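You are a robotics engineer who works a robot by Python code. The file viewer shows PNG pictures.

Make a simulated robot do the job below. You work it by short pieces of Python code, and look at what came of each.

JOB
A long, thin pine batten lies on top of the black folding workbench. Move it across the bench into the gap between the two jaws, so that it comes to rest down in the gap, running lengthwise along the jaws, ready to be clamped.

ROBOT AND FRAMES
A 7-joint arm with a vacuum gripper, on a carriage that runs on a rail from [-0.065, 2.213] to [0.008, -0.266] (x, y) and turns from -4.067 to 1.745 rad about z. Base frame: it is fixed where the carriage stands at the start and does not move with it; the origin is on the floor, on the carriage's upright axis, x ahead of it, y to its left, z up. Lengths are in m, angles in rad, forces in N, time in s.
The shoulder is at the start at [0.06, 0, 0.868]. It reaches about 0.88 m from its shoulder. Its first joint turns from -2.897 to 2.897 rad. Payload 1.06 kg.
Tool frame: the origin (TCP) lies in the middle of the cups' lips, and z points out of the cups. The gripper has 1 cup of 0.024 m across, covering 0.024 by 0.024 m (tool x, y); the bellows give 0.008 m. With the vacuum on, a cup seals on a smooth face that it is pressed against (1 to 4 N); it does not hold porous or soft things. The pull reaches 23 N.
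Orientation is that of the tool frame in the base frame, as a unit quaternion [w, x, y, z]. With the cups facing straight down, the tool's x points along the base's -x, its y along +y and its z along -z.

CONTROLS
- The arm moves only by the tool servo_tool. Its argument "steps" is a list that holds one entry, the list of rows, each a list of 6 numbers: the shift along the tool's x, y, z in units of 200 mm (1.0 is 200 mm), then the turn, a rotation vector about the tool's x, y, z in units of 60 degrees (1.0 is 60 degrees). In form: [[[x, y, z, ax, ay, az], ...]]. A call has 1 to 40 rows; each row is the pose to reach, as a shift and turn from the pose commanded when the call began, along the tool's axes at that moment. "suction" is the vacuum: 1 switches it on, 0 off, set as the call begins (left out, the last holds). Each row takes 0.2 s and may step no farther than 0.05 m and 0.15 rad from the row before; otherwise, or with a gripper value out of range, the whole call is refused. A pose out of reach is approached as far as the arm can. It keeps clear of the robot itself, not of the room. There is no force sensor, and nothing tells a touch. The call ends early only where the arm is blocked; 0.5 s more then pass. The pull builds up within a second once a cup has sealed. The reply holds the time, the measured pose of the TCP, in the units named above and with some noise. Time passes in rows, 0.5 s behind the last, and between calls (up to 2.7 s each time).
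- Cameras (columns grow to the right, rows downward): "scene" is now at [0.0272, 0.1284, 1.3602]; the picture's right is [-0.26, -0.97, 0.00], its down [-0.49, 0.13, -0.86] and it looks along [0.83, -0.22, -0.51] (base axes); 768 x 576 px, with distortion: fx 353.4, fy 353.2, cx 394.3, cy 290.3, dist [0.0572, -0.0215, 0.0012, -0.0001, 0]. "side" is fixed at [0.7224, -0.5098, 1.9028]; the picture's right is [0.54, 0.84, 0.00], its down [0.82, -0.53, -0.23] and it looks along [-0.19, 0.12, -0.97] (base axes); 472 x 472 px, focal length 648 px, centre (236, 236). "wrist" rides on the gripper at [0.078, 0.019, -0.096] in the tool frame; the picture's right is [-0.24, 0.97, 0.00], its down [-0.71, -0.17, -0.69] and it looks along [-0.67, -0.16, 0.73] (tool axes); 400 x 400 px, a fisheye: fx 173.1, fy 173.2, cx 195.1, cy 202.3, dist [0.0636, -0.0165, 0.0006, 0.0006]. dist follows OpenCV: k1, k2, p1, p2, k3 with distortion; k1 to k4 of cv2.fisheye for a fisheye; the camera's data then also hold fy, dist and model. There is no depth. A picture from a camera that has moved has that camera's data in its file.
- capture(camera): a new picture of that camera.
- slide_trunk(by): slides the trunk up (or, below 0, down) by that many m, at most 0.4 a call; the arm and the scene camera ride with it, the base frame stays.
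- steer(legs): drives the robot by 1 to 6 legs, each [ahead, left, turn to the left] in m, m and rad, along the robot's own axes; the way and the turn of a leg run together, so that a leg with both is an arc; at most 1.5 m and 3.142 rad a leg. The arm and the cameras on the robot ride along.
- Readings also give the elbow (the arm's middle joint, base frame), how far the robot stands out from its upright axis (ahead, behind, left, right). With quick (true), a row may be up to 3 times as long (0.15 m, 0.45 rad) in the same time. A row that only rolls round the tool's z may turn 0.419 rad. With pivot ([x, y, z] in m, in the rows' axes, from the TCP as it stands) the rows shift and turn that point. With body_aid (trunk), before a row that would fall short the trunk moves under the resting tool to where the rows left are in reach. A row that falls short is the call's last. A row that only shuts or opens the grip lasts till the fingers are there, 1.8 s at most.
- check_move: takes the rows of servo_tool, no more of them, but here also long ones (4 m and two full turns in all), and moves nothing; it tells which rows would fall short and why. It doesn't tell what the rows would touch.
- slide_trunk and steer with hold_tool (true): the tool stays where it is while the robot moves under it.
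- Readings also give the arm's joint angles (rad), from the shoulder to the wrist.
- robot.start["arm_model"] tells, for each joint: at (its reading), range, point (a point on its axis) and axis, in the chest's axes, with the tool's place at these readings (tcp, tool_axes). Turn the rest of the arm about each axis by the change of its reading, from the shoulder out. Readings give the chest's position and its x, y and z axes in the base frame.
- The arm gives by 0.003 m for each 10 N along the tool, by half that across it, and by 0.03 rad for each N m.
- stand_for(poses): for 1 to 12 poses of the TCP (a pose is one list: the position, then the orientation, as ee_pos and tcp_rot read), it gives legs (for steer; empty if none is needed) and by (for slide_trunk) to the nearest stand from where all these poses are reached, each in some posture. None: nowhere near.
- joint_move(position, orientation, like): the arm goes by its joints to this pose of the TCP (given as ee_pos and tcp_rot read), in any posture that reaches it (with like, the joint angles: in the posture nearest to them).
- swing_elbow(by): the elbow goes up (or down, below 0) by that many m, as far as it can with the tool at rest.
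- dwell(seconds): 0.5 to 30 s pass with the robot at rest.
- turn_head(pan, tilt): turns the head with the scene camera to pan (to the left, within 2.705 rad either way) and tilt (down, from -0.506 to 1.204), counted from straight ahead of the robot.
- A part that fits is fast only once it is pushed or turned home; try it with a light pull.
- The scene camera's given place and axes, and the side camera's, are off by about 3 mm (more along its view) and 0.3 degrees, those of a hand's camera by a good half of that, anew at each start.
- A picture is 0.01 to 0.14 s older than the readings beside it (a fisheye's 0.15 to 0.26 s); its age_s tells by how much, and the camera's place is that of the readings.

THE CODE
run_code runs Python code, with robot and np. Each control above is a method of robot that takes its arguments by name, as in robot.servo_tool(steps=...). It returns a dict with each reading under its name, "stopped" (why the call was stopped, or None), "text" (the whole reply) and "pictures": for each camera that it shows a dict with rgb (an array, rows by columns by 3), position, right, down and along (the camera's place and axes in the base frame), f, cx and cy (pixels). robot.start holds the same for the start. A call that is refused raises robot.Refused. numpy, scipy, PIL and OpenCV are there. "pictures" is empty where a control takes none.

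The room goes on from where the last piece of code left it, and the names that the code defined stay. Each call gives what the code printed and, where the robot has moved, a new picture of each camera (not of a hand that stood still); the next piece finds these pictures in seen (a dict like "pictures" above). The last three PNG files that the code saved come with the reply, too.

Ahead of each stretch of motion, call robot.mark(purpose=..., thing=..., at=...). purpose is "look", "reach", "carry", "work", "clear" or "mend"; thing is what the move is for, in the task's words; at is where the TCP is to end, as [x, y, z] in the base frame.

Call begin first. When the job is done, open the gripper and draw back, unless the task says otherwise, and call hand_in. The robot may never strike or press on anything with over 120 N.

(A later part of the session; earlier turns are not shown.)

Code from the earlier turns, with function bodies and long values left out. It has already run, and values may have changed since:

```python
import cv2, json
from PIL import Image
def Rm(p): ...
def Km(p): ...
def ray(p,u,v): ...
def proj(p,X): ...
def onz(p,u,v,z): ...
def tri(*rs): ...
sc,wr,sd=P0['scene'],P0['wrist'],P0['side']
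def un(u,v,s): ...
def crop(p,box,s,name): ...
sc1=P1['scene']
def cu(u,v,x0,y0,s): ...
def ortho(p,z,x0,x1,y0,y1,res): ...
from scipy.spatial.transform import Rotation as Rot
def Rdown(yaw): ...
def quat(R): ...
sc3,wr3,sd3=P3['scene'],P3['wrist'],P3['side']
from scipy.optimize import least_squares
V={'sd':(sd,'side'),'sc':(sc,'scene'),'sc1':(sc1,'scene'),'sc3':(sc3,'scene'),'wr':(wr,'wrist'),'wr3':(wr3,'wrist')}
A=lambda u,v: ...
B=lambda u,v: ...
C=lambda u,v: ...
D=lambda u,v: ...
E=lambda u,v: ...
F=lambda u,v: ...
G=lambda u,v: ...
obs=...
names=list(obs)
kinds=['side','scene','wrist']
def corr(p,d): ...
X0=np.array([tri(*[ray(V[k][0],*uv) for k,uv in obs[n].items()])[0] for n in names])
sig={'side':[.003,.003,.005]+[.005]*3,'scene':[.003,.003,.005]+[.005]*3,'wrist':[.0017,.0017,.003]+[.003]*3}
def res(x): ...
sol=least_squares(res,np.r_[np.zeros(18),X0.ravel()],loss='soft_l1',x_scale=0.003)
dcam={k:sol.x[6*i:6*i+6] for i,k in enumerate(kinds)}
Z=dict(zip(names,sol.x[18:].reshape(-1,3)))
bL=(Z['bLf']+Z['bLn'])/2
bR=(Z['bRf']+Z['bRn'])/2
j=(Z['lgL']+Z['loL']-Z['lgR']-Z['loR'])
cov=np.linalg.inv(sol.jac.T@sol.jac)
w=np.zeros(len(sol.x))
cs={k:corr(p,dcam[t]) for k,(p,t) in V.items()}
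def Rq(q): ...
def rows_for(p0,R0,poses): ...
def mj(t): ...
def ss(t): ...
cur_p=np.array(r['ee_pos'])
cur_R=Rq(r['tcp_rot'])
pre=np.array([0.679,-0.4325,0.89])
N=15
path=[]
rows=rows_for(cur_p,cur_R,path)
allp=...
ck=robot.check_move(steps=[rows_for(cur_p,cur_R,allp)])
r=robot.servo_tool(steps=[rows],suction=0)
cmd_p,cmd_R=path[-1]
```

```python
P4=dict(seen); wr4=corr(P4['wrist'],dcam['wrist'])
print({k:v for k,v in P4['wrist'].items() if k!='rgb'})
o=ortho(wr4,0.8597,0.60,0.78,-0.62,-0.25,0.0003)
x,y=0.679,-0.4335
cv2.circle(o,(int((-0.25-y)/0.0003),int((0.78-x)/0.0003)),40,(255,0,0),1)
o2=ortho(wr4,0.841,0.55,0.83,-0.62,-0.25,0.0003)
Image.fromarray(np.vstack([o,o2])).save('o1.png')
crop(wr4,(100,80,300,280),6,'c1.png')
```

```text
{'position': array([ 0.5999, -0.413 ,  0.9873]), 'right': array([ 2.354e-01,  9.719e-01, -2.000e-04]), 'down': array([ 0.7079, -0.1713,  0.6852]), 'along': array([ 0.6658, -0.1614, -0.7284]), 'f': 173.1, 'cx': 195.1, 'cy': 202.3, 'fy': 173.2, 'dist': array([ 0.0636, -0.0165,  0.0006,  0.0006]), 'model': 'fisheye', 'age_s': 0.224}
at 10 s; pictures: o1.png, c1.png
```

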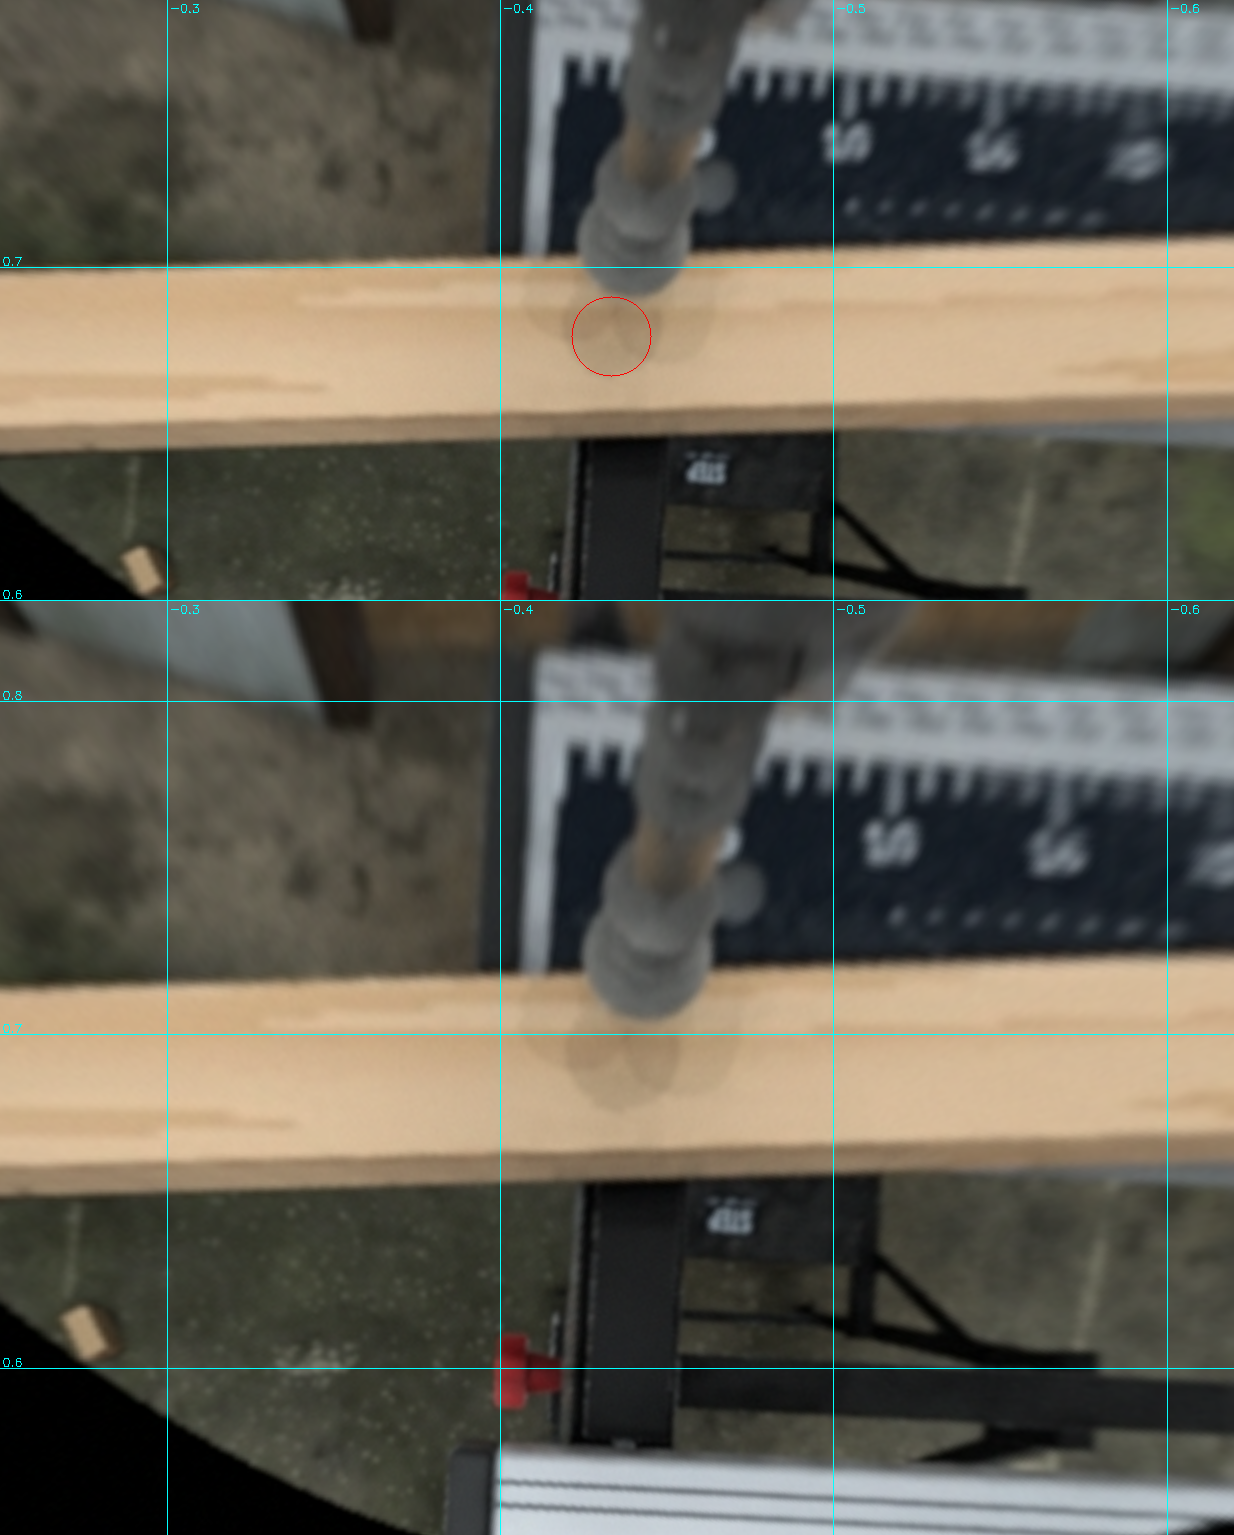

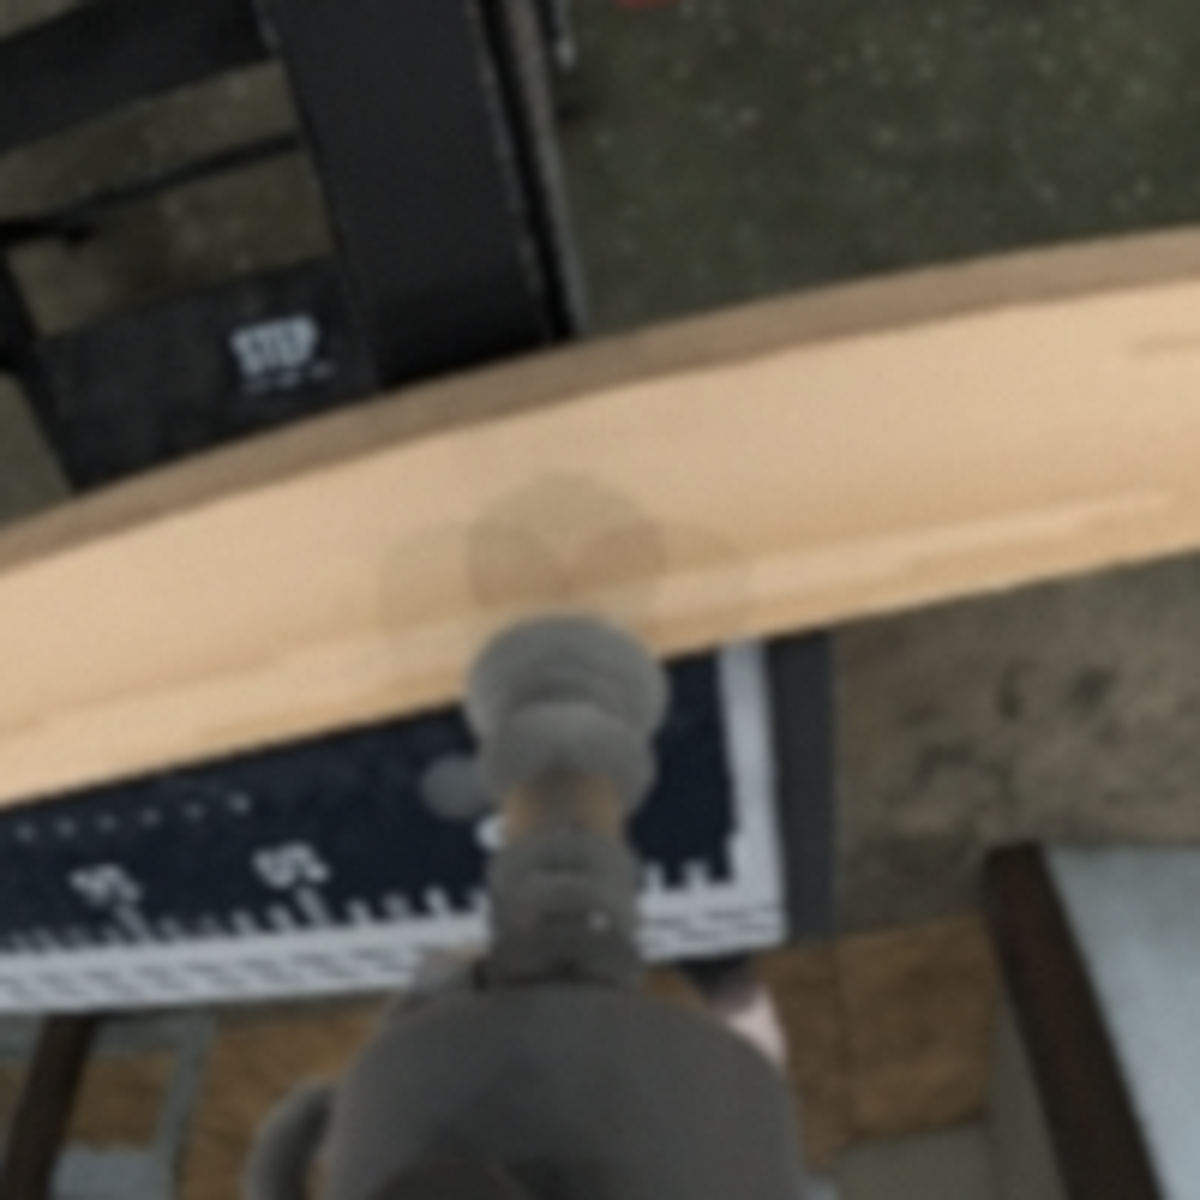

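```python
def go(path,**kw):
    global cmd_p,cmd_R
    r=robot.servo_tool(steps=[rows_for(np.array(cmd_p),cmd_R,path)],**kw)
    if r['stopped'] is None: cmd_p,cmd_R=np.array(path[-1][0],float),path[-1][1]
    print(r['stopped'],r['time_s'],r['ee_pos'],r['tcp_rot'],'cmd',np.round(cmd_p,4)); return r
grip=np.array([0.680,-0.4335,0.856])
zs=[0.882,0.872,0.865,0.861,0.858,0.856,0.856,0.856,0.856]
r=go([([grip[0],grip[1],z],Rdown(0)) for z in zs],suction=1)
print(r['text'])
```

```text
None 12.0 [0.6781, -0.4322, 0.8609] [0.001, 0.0, 1.0, 0.0] cmd [ 0.68   -0.4335  0.856 ]
time_s: 12.0
ee_pos: [0.6781, -0.4322, 0.8609]
tcp_rot: [0.001, 0.0, 1.0, 0.0]
joint angles: [0.22, 1.084, -0.112, 0.981, 0.112, 1.08, -0.325]
elbow: [0.3687, -0.332, 1.1865]
joints allow a turn about the tool's z of: [3.665, -2.967]
trunk travel left (down, up): [-0.475, 0.115]
robot x, y, heading: [0.0101, -0.2626, -0.006]
stands out: [0.721, 0.223, 2.688, 0.219]
chest position: [0.0081, -0.2611, 1.0667]
chest axes: [[1.0, 0.0, 0.0005], [0.0, 1.0, -0.0001], [-0.0005, 0.0001, 1.0]]
head pan, tilt: [-0.85, 0.552]
at 12 s; pictures: scene, wrist, side
```

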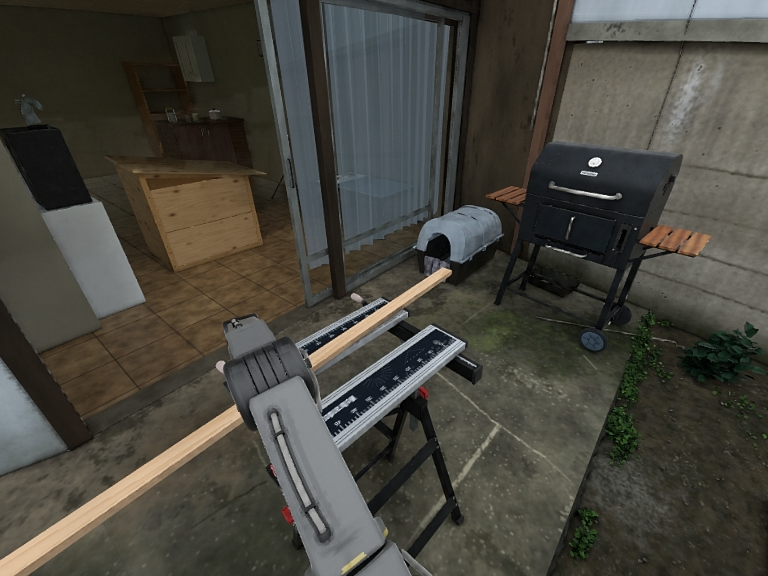

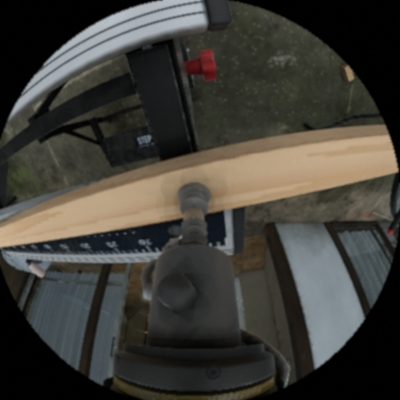

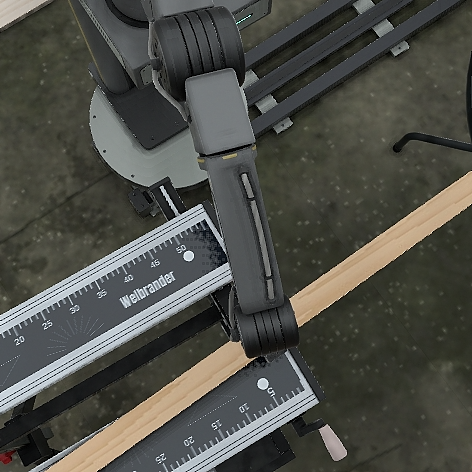

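```python
P5=dict(seen)
robot.mark(purpose="carry",thing="pine batten",at=[0.616,-0.60,0.836])
N=8
r=go([([grip[0],grip[1],0.856+0.026*ss(i/N)],Rdown(0)) for i in range(1,N+1)])
```

```text
None 14.6 [0.679, -0.4319, 0.8815] [0.0, 0.0, 1.0, 0.0] cmd [ 0.68   -0.4335  0.882 ]
at 15 s; pictures: scene, wrist, side
```

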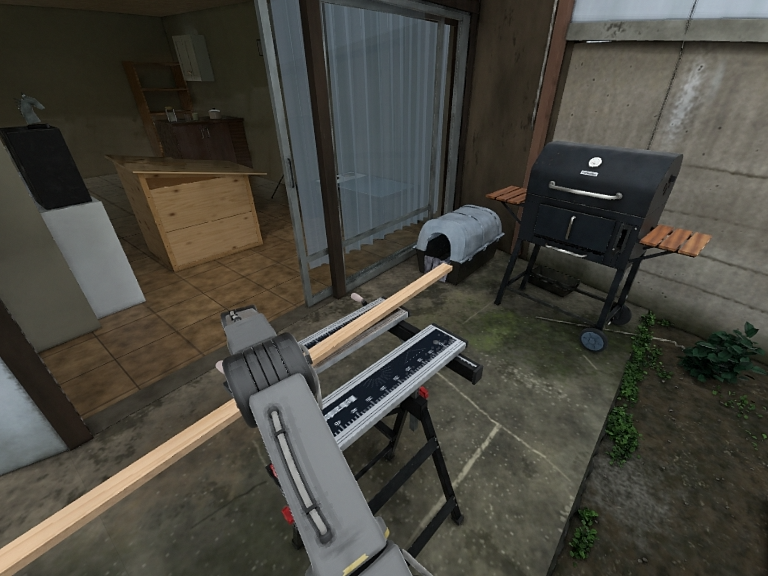

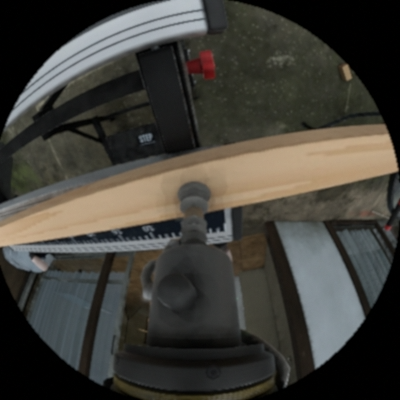

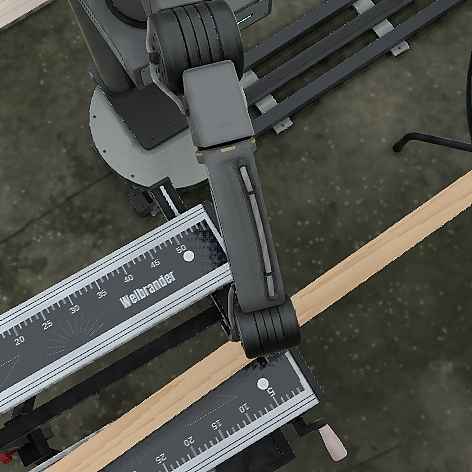

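```python
def outline(p,c,yaw,tilt=0,col=(255,0,0),box=None,s=4):
    box=box or (0,0,p['rgb'].shape[1],p['rgb'].shape[0])
    im=np.ascontiguousarray(np.array(Image.fromarray(p['rgb']).crop(box).resize(((box[2]-box[0])*s,(box[3]-box[1])*s),Image.BICUBIC)))
    R=Rot.from_euler('z',yaw)*Rot.from_euler('x',tilt)
    t=np.linspace(-.875,.875,120)
    for dx,dz in ((.0228,0),(-.0228,0),(-.0228,-.02)):
        X=np.array(c)+R.apply(np.stack([np.full_like(t,dx),t,np.full_like(t,dz)],1))
        uv=(proj(p,X)-box[:2]+.5)*s-.5
        for q in uv:
            if np.all(np.abs(q)<5000): cv2.circle(im,(int(round(q[0])),int(round(q[1]))),1,col,-1)
    return im
P6=dict(seen)
c=[0.680,-0.4335,0.8805]
a=outline(corr(P6['scene'],dcam['scene']),c,0.0303,box=(0,240,480,576),s=3)
b=outline(corr(P6['side'],dcam['side']),c,0.0303,box=(0,150,472,472),s=3)
Image.fromarray(a).save('c1.png');Image.fromarray(b).save('c2.png')
```

```text
at 15 s; pictures: c1.png, c2.png
```

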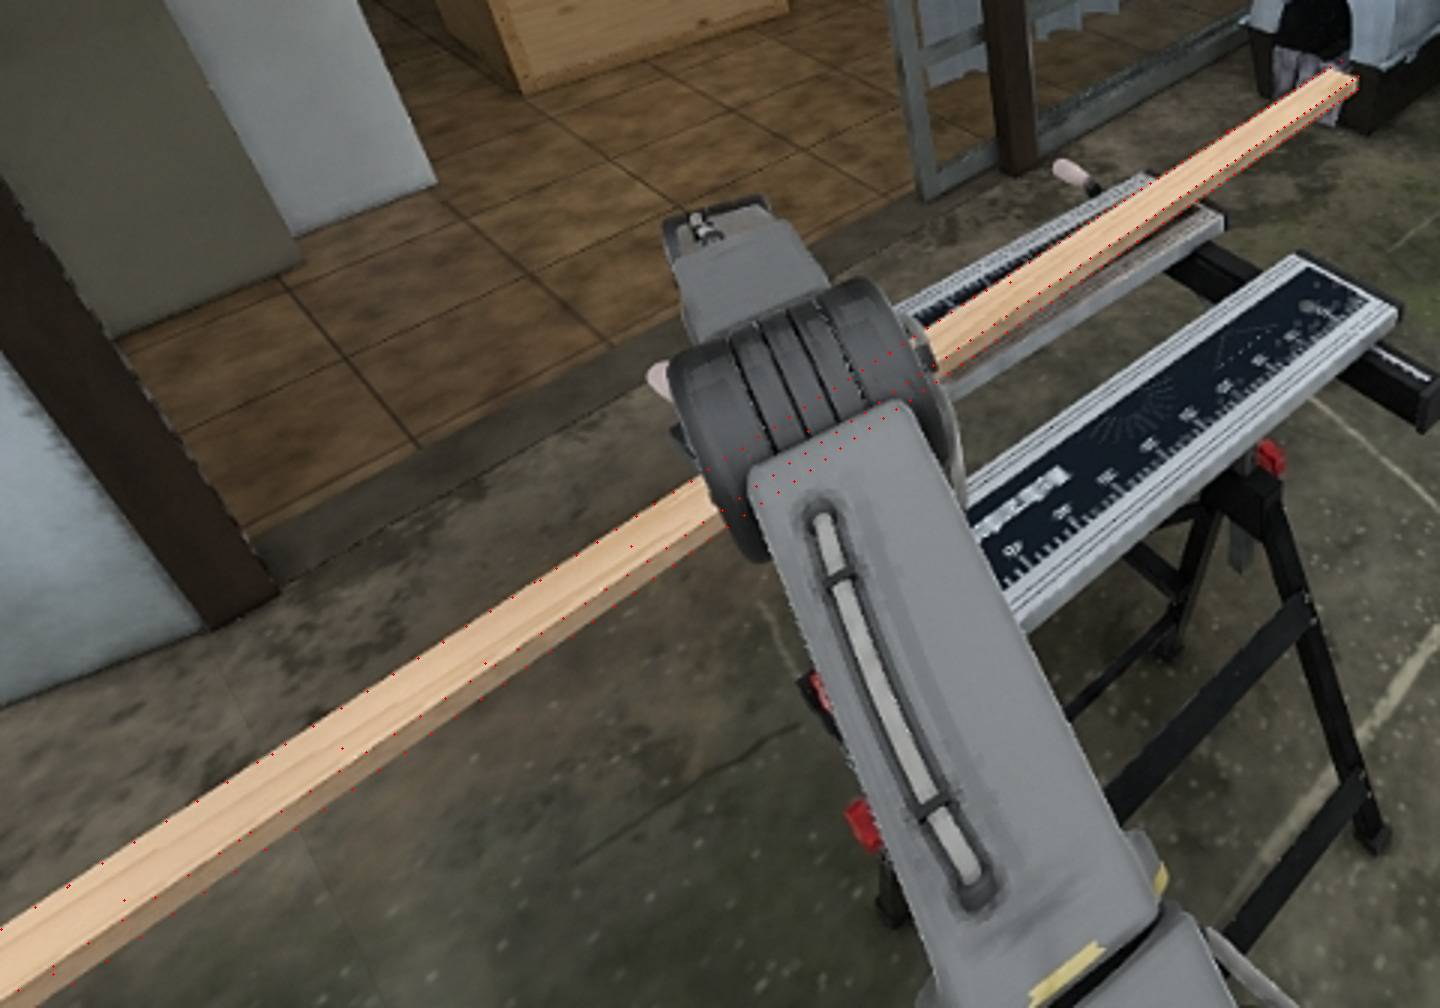

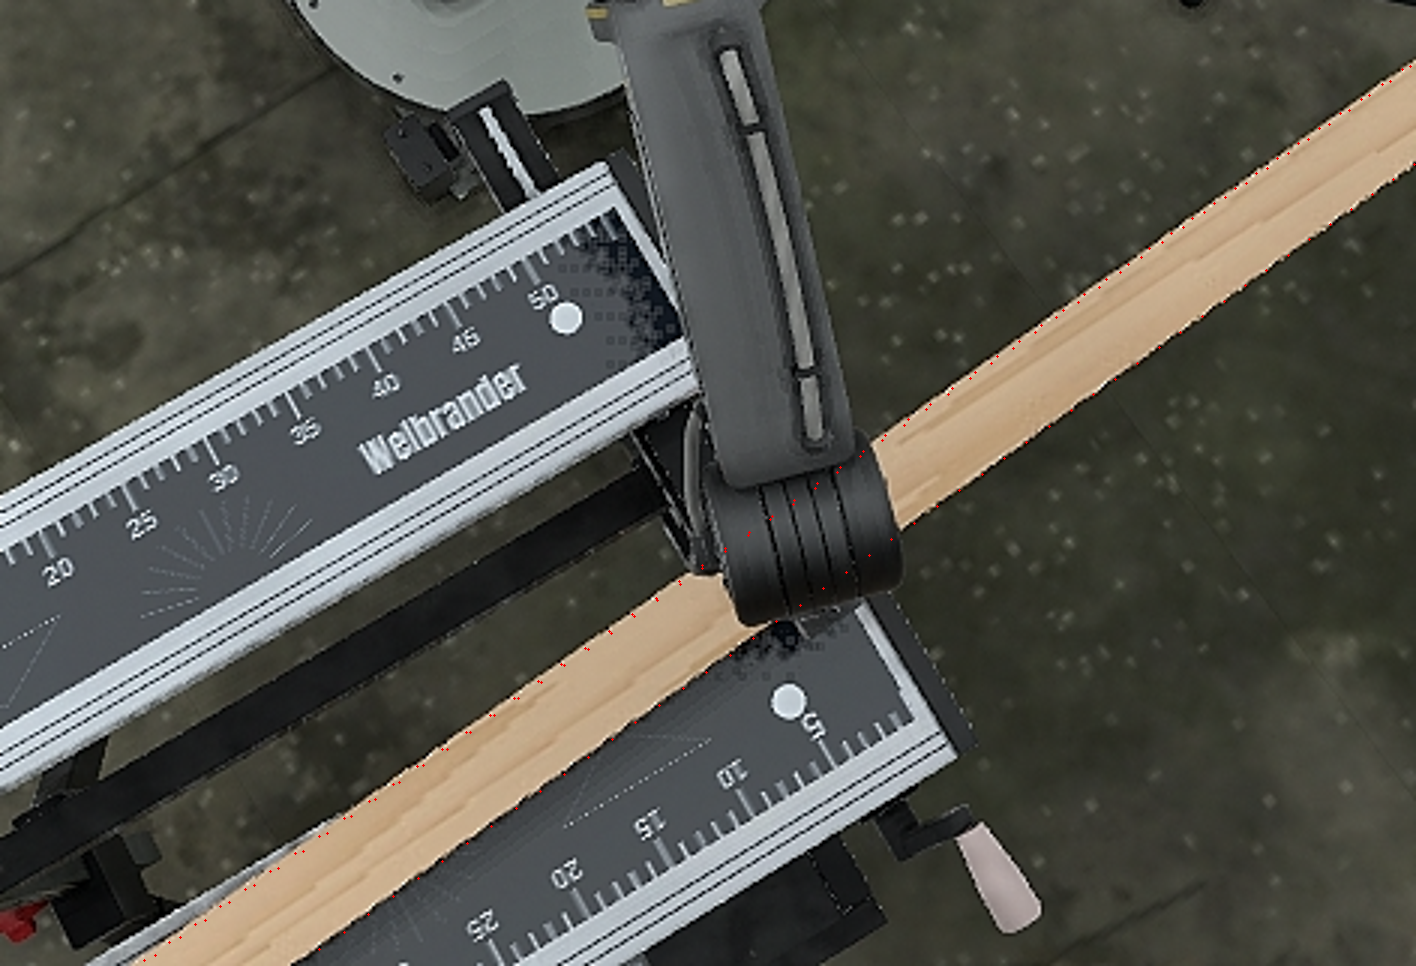

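```python
tgt=np.array([0.6165,-0.60,0.882]); dy=-0.0802
p0=cmd_p.copy(); N=20
path=[]
for i in range(1,N+1):
    s=mj(i/N); p=p0+(tgt-p0)*s; p[2]-=0.012*ss((i/N-0.7)/0.3); path.append((p,Rdown(dy*s)))
r=go(path); print(r['joint angles'])
```

```text
None 18.9 [0.6155, -0.5997, 0.8705] [0.0, 0.041, 0.999, 0.001] cmd [ 0.6165 -0.6     0.87  ]
[0.499, 1.103, -0.124, 0.908, 0.124, 1.138, -0.525]
at 19 s; pictures: scene, wrist, side
```

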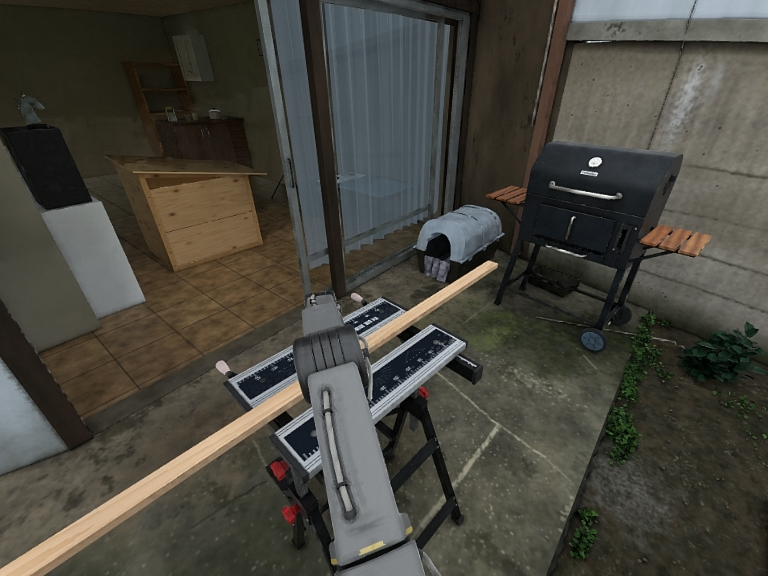

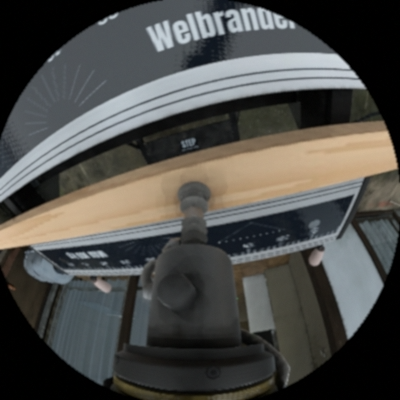

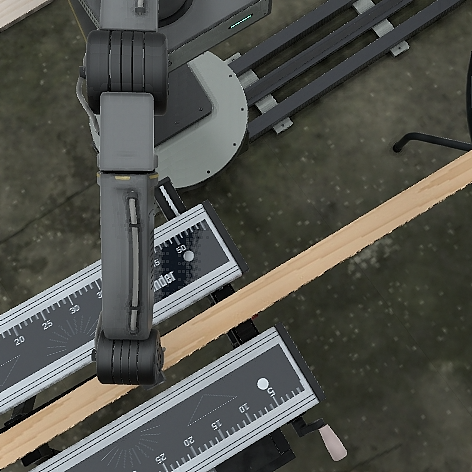

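```python
P7=dict(seen)
c=[0.6165,-0.60,0.8695]
Image.fromarray(outline(corr(P7['scene'],dcam['scene']),c,-0.05,box=(0,240,520,576),s=3)).save('c1.png')
s7=corr(P7['side'],dcam['side'])
Image.fromarray(np.vstack([ortho(s7,z,0.5,0.75,-0.9,0.05,0.0007) for z in (0.8695,0.841)])).save('c2.png')
```

```text
at 19 s; pictures: c1.png, c2.png
```

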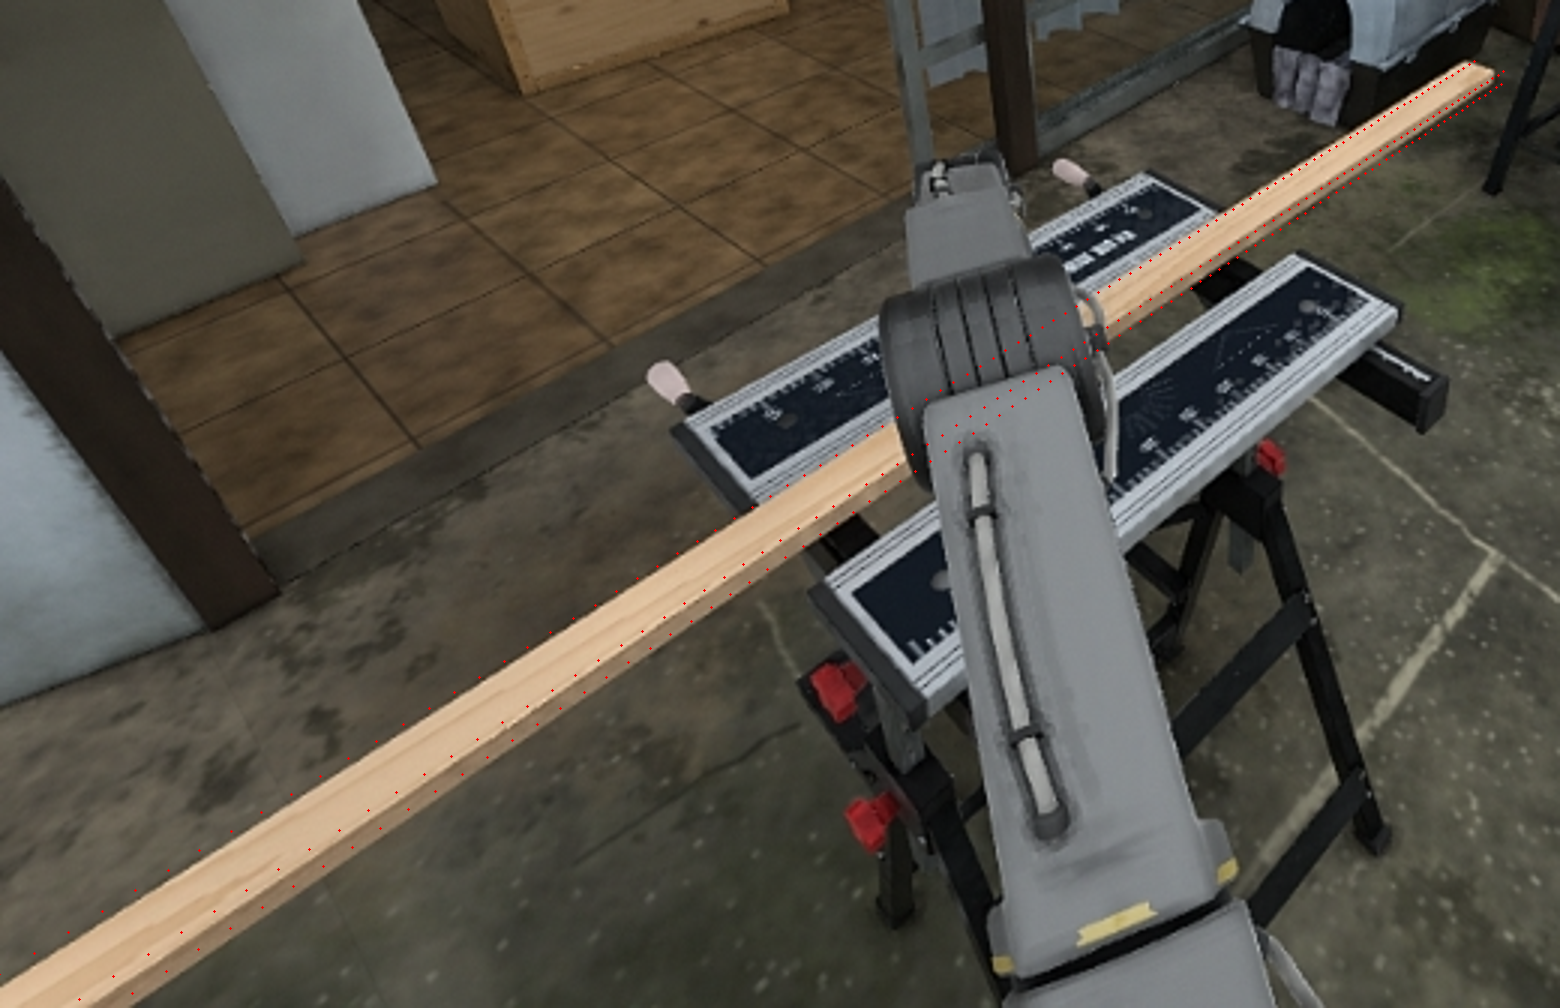

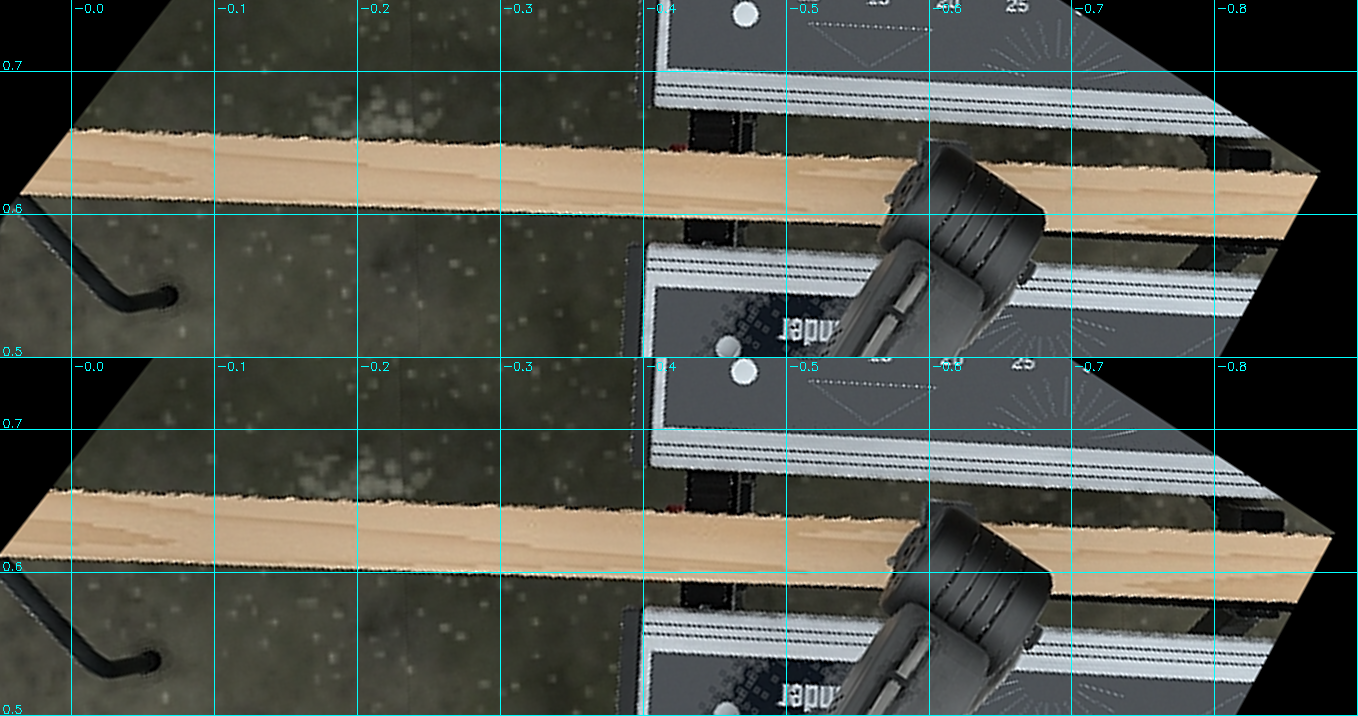

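```python
def fit_side(p,z):
    p=corr(p,dcam['side']); xs=np.arange(0.55,0.70,0.0005); out=[]
    for y in np.arange(-0.82,-0.02,0.01):
        uv=proj(p,np.stack([xs,np.full_like(xs,y),np.full_like(xs,z)],1)).astype(np.float32)
        v=cv2.remap(p['rgb'],uv[None,:,0],uv[None,:,1],cv2.INTER_LINEAR)[0].astype(float)
        m=(v[:,0]-v[:,2]>28)&(v[:,1]>100)
        if 80<m.sum()<100: out.append((y,xs[m].mean()))
    out=np.array(out); k=np.polyfit(out[:,0]+0.6,out[:,1],1); return 'yaw',round(-k[0],4),'x at y=-0.6',round(k[1],4),len(out)
print(fit_side(P7['side'],0.8695))
q=robot.capture(camera='side'); print(q.get('time_s'),fit_side(q['pictures']['side'],0.8695))
```

```text
('yaw', np.float64(-0.0351), 'x at y=-0.6', np.float64(0.615), 68)
None ('yaw', np.float64(-0.0351), 'x at y=-0.6', np.float64(0.615), 68)
at 19 s; pictures: none, as the robot has not moved
```

```python
p0=cmd_p.copy(); tgt=np.array([0.6175,-0.60,0.8345]); dy2=dy-0.014; N=12
path=[]
for i in range(1,N+1):
    t=i/N; p=p0+(tgt-p0)*(1-(1-ss(t))**1.3); path.append((p,Rdown(dy+(dy2-dy)*ss(t/0.6))))
r=go(path)
```

```text
None 21.5 [0.6156, -0.5991, 0.8427] [0.001, 0.046, 0.999, 0.0] cmd [ 0.6175 -0.6     0.8345]
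at 21 s; pictures: scene, wrist, side
```

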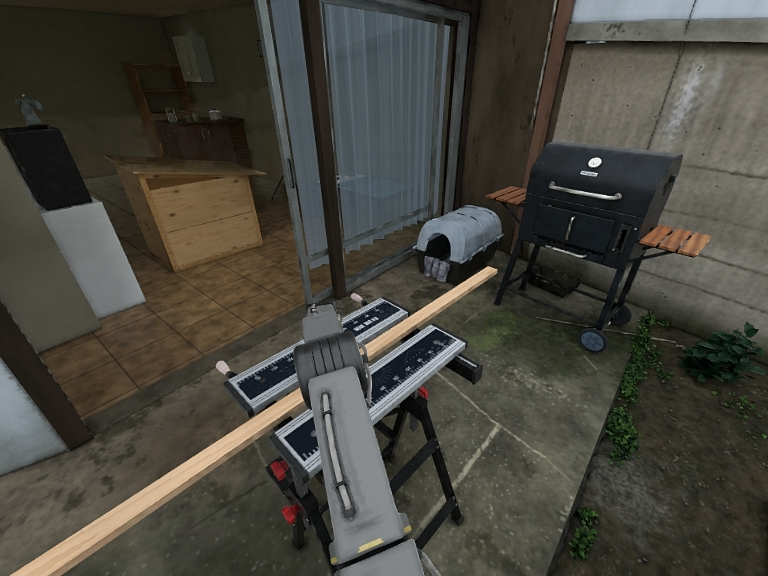

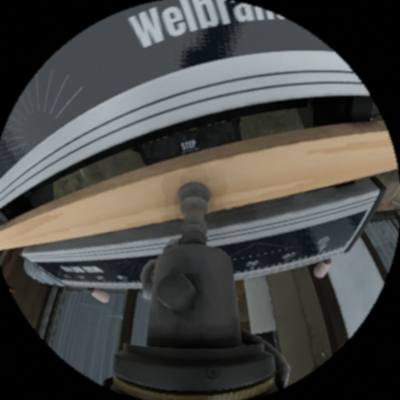

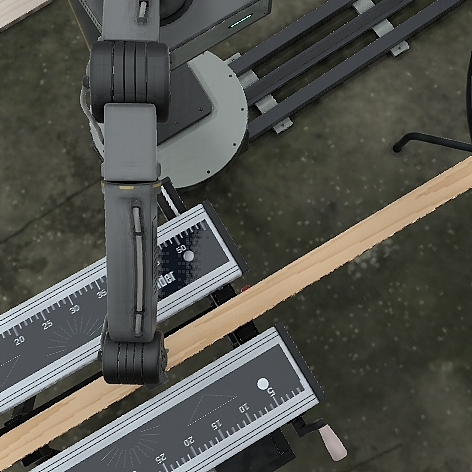

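```python
P8=dict(seen)
print(fit_side(P8['side'],0.842))
k=fit_side(P8['side'],0.842)
Image.fromarray(outline(corr(P8['scene'],dcam['scene']),[k[3],-0.60,0.842],k[1],box=(0,240,520,576),s=3)).save('c1.png')
crop(P8['scene'],(370,280,490,390),10,'c2.png')
crop(P8['wrist'],(0,30,400,300),3,'c3.png')
```

```text
('yaw', np.float64(-0.0407), 'x at y=-0.6', np.float64(0.6162), 69)
at 21 s; pictures: c1.png, c2.png, c3.png
```

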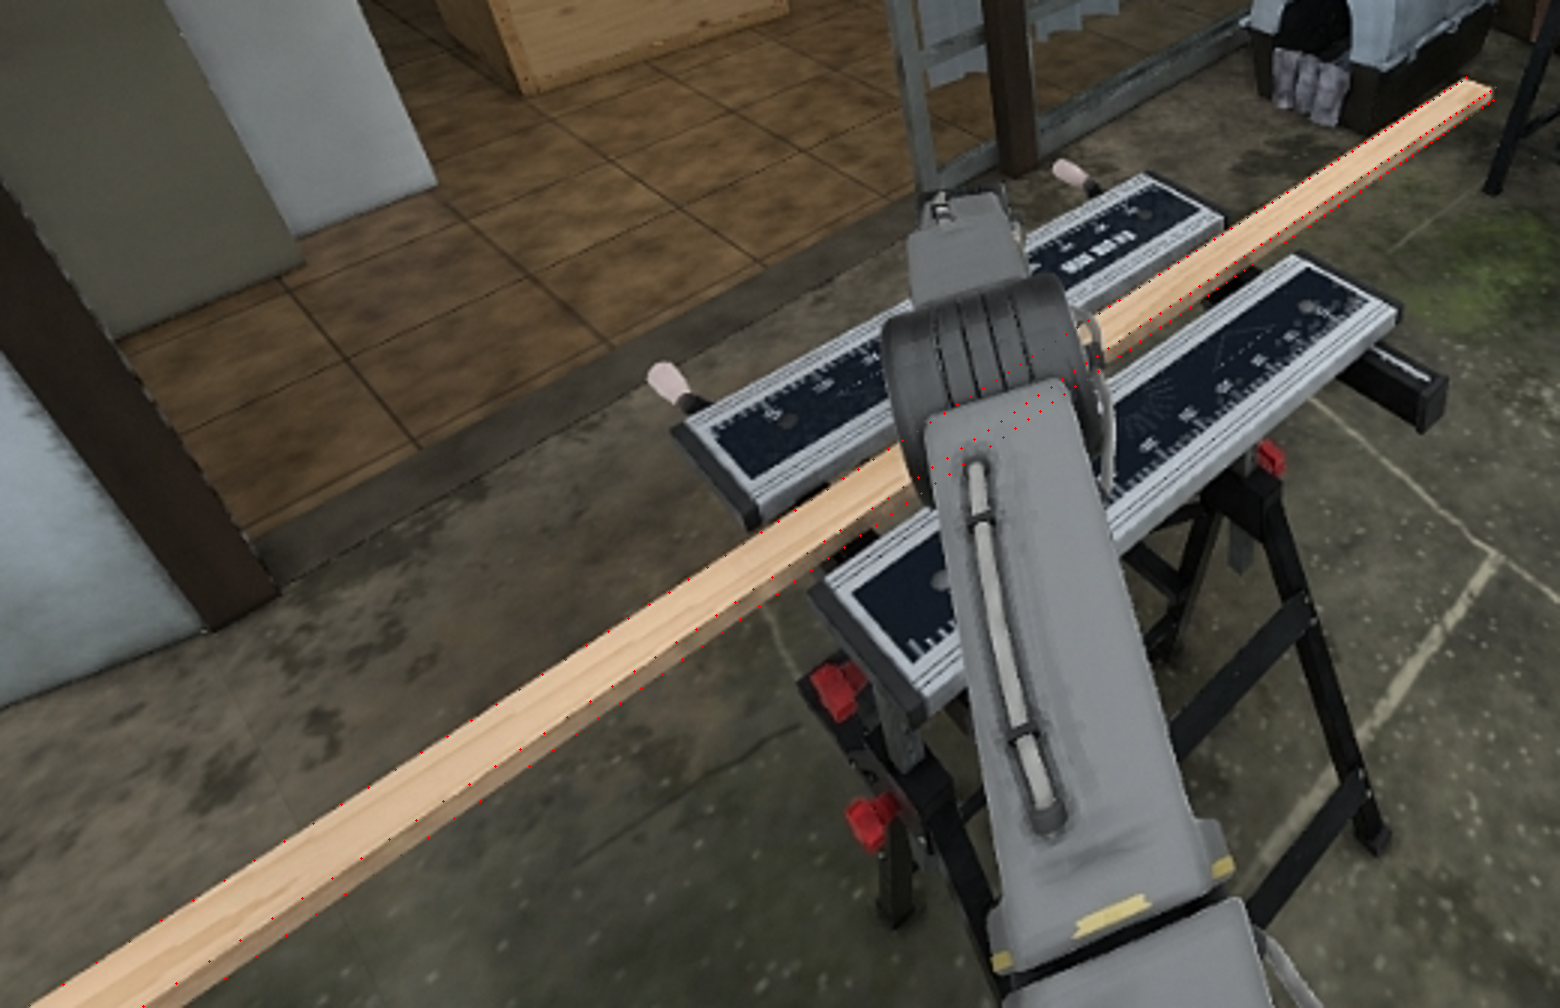

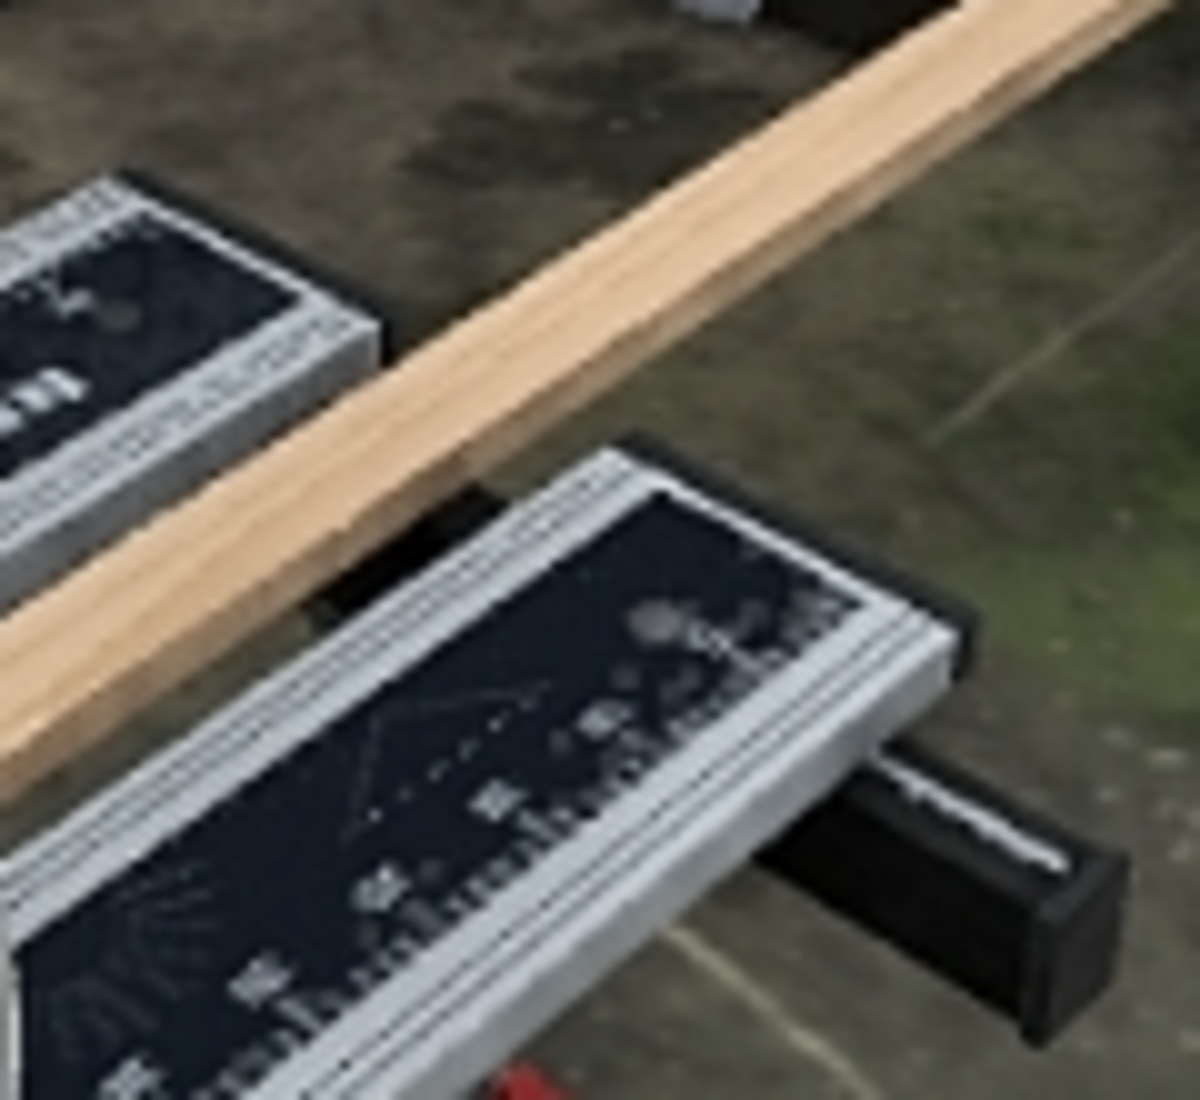

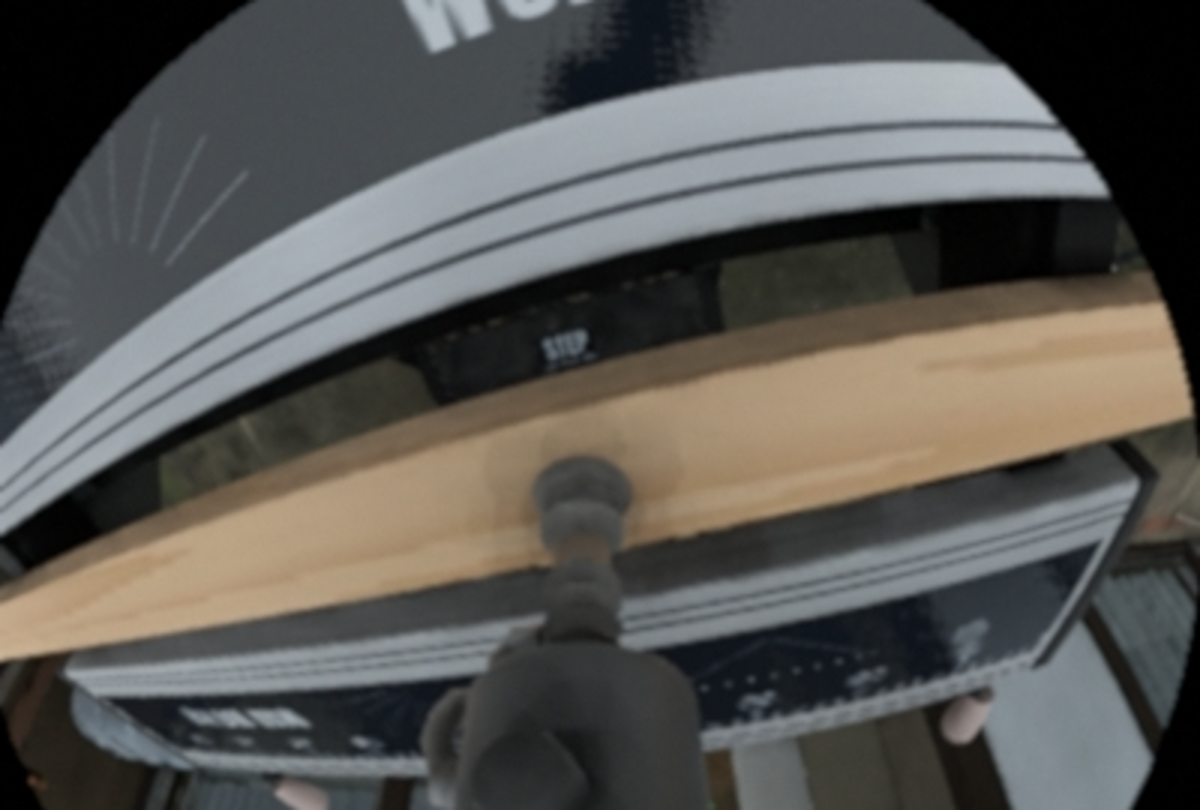

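```python
end=np.array([0.53,-0.555,1.02])
robot.mark(purpose="clear",thing="pine batten",at=end.tolist())
x,y=cmd_p[:2]; R=cmd_R
path=[([x,y,z],R) for z in (0.839,0.841,0.842,0.842,0.843)]
p0=np.array([x,y,0.843]); N=9
for i in range(1,N+1):
    t=i/N; p=p0.copy(); p[2]+=(end-p0)[2]*ss(t); p[:2]+=(end-p0)[:2]*ss((t-0.25)/0.75); path.append((p,R))
r=go(path,suction=0)
```

```text
None 24.7 [0.529, -0.552, 1.0215] [0.001, 0.046, 0.999, 0.0] cmd [ 0.53  -0.555  1.02 ]
at 25 s; pictures: scene, wrist, side
```

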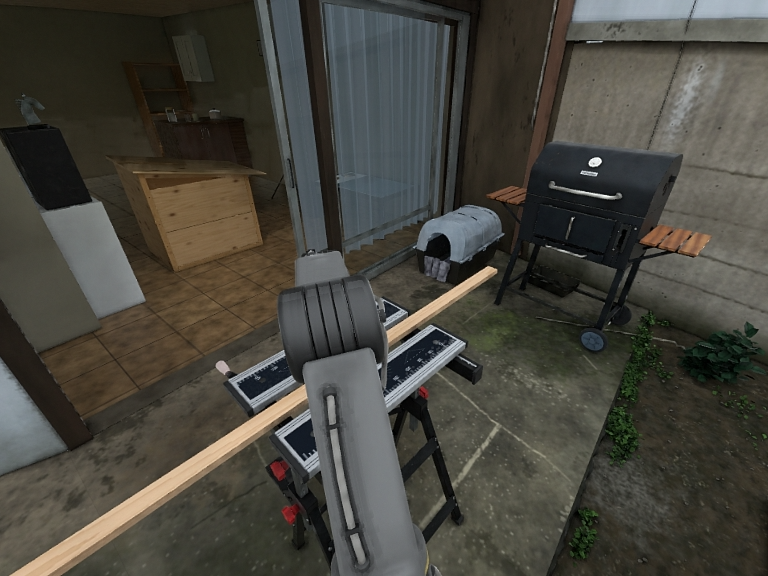

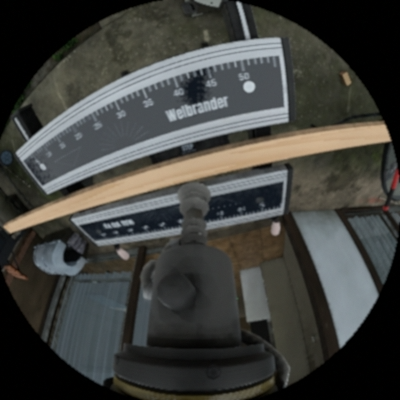

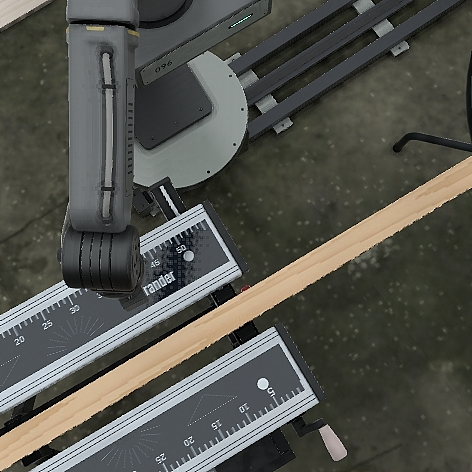

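```python
P9=dict(seen); k=fit_side(P9['side'],0.842); print(k)
Image.fromarray(outline(corr(P9['scene'],dcam['scene']),[k[3],-0.60,0.842],k[1],box=(0,240,520,576),s=3)).save('c1.png')
Image.fromarray(np.vstack([ortho(corr(P9[c],dcam[c]),0.842,0.4,0.85,-1.15,0.0,0.001) for c in ('side','wrist')])).save('c2.png')
```

```text
('yaw', np.float64(-0.0408), 'x at y=-0.6', np.float64(0.6164), 80)
at 25 s; pictures: c1.png, c2.png
```

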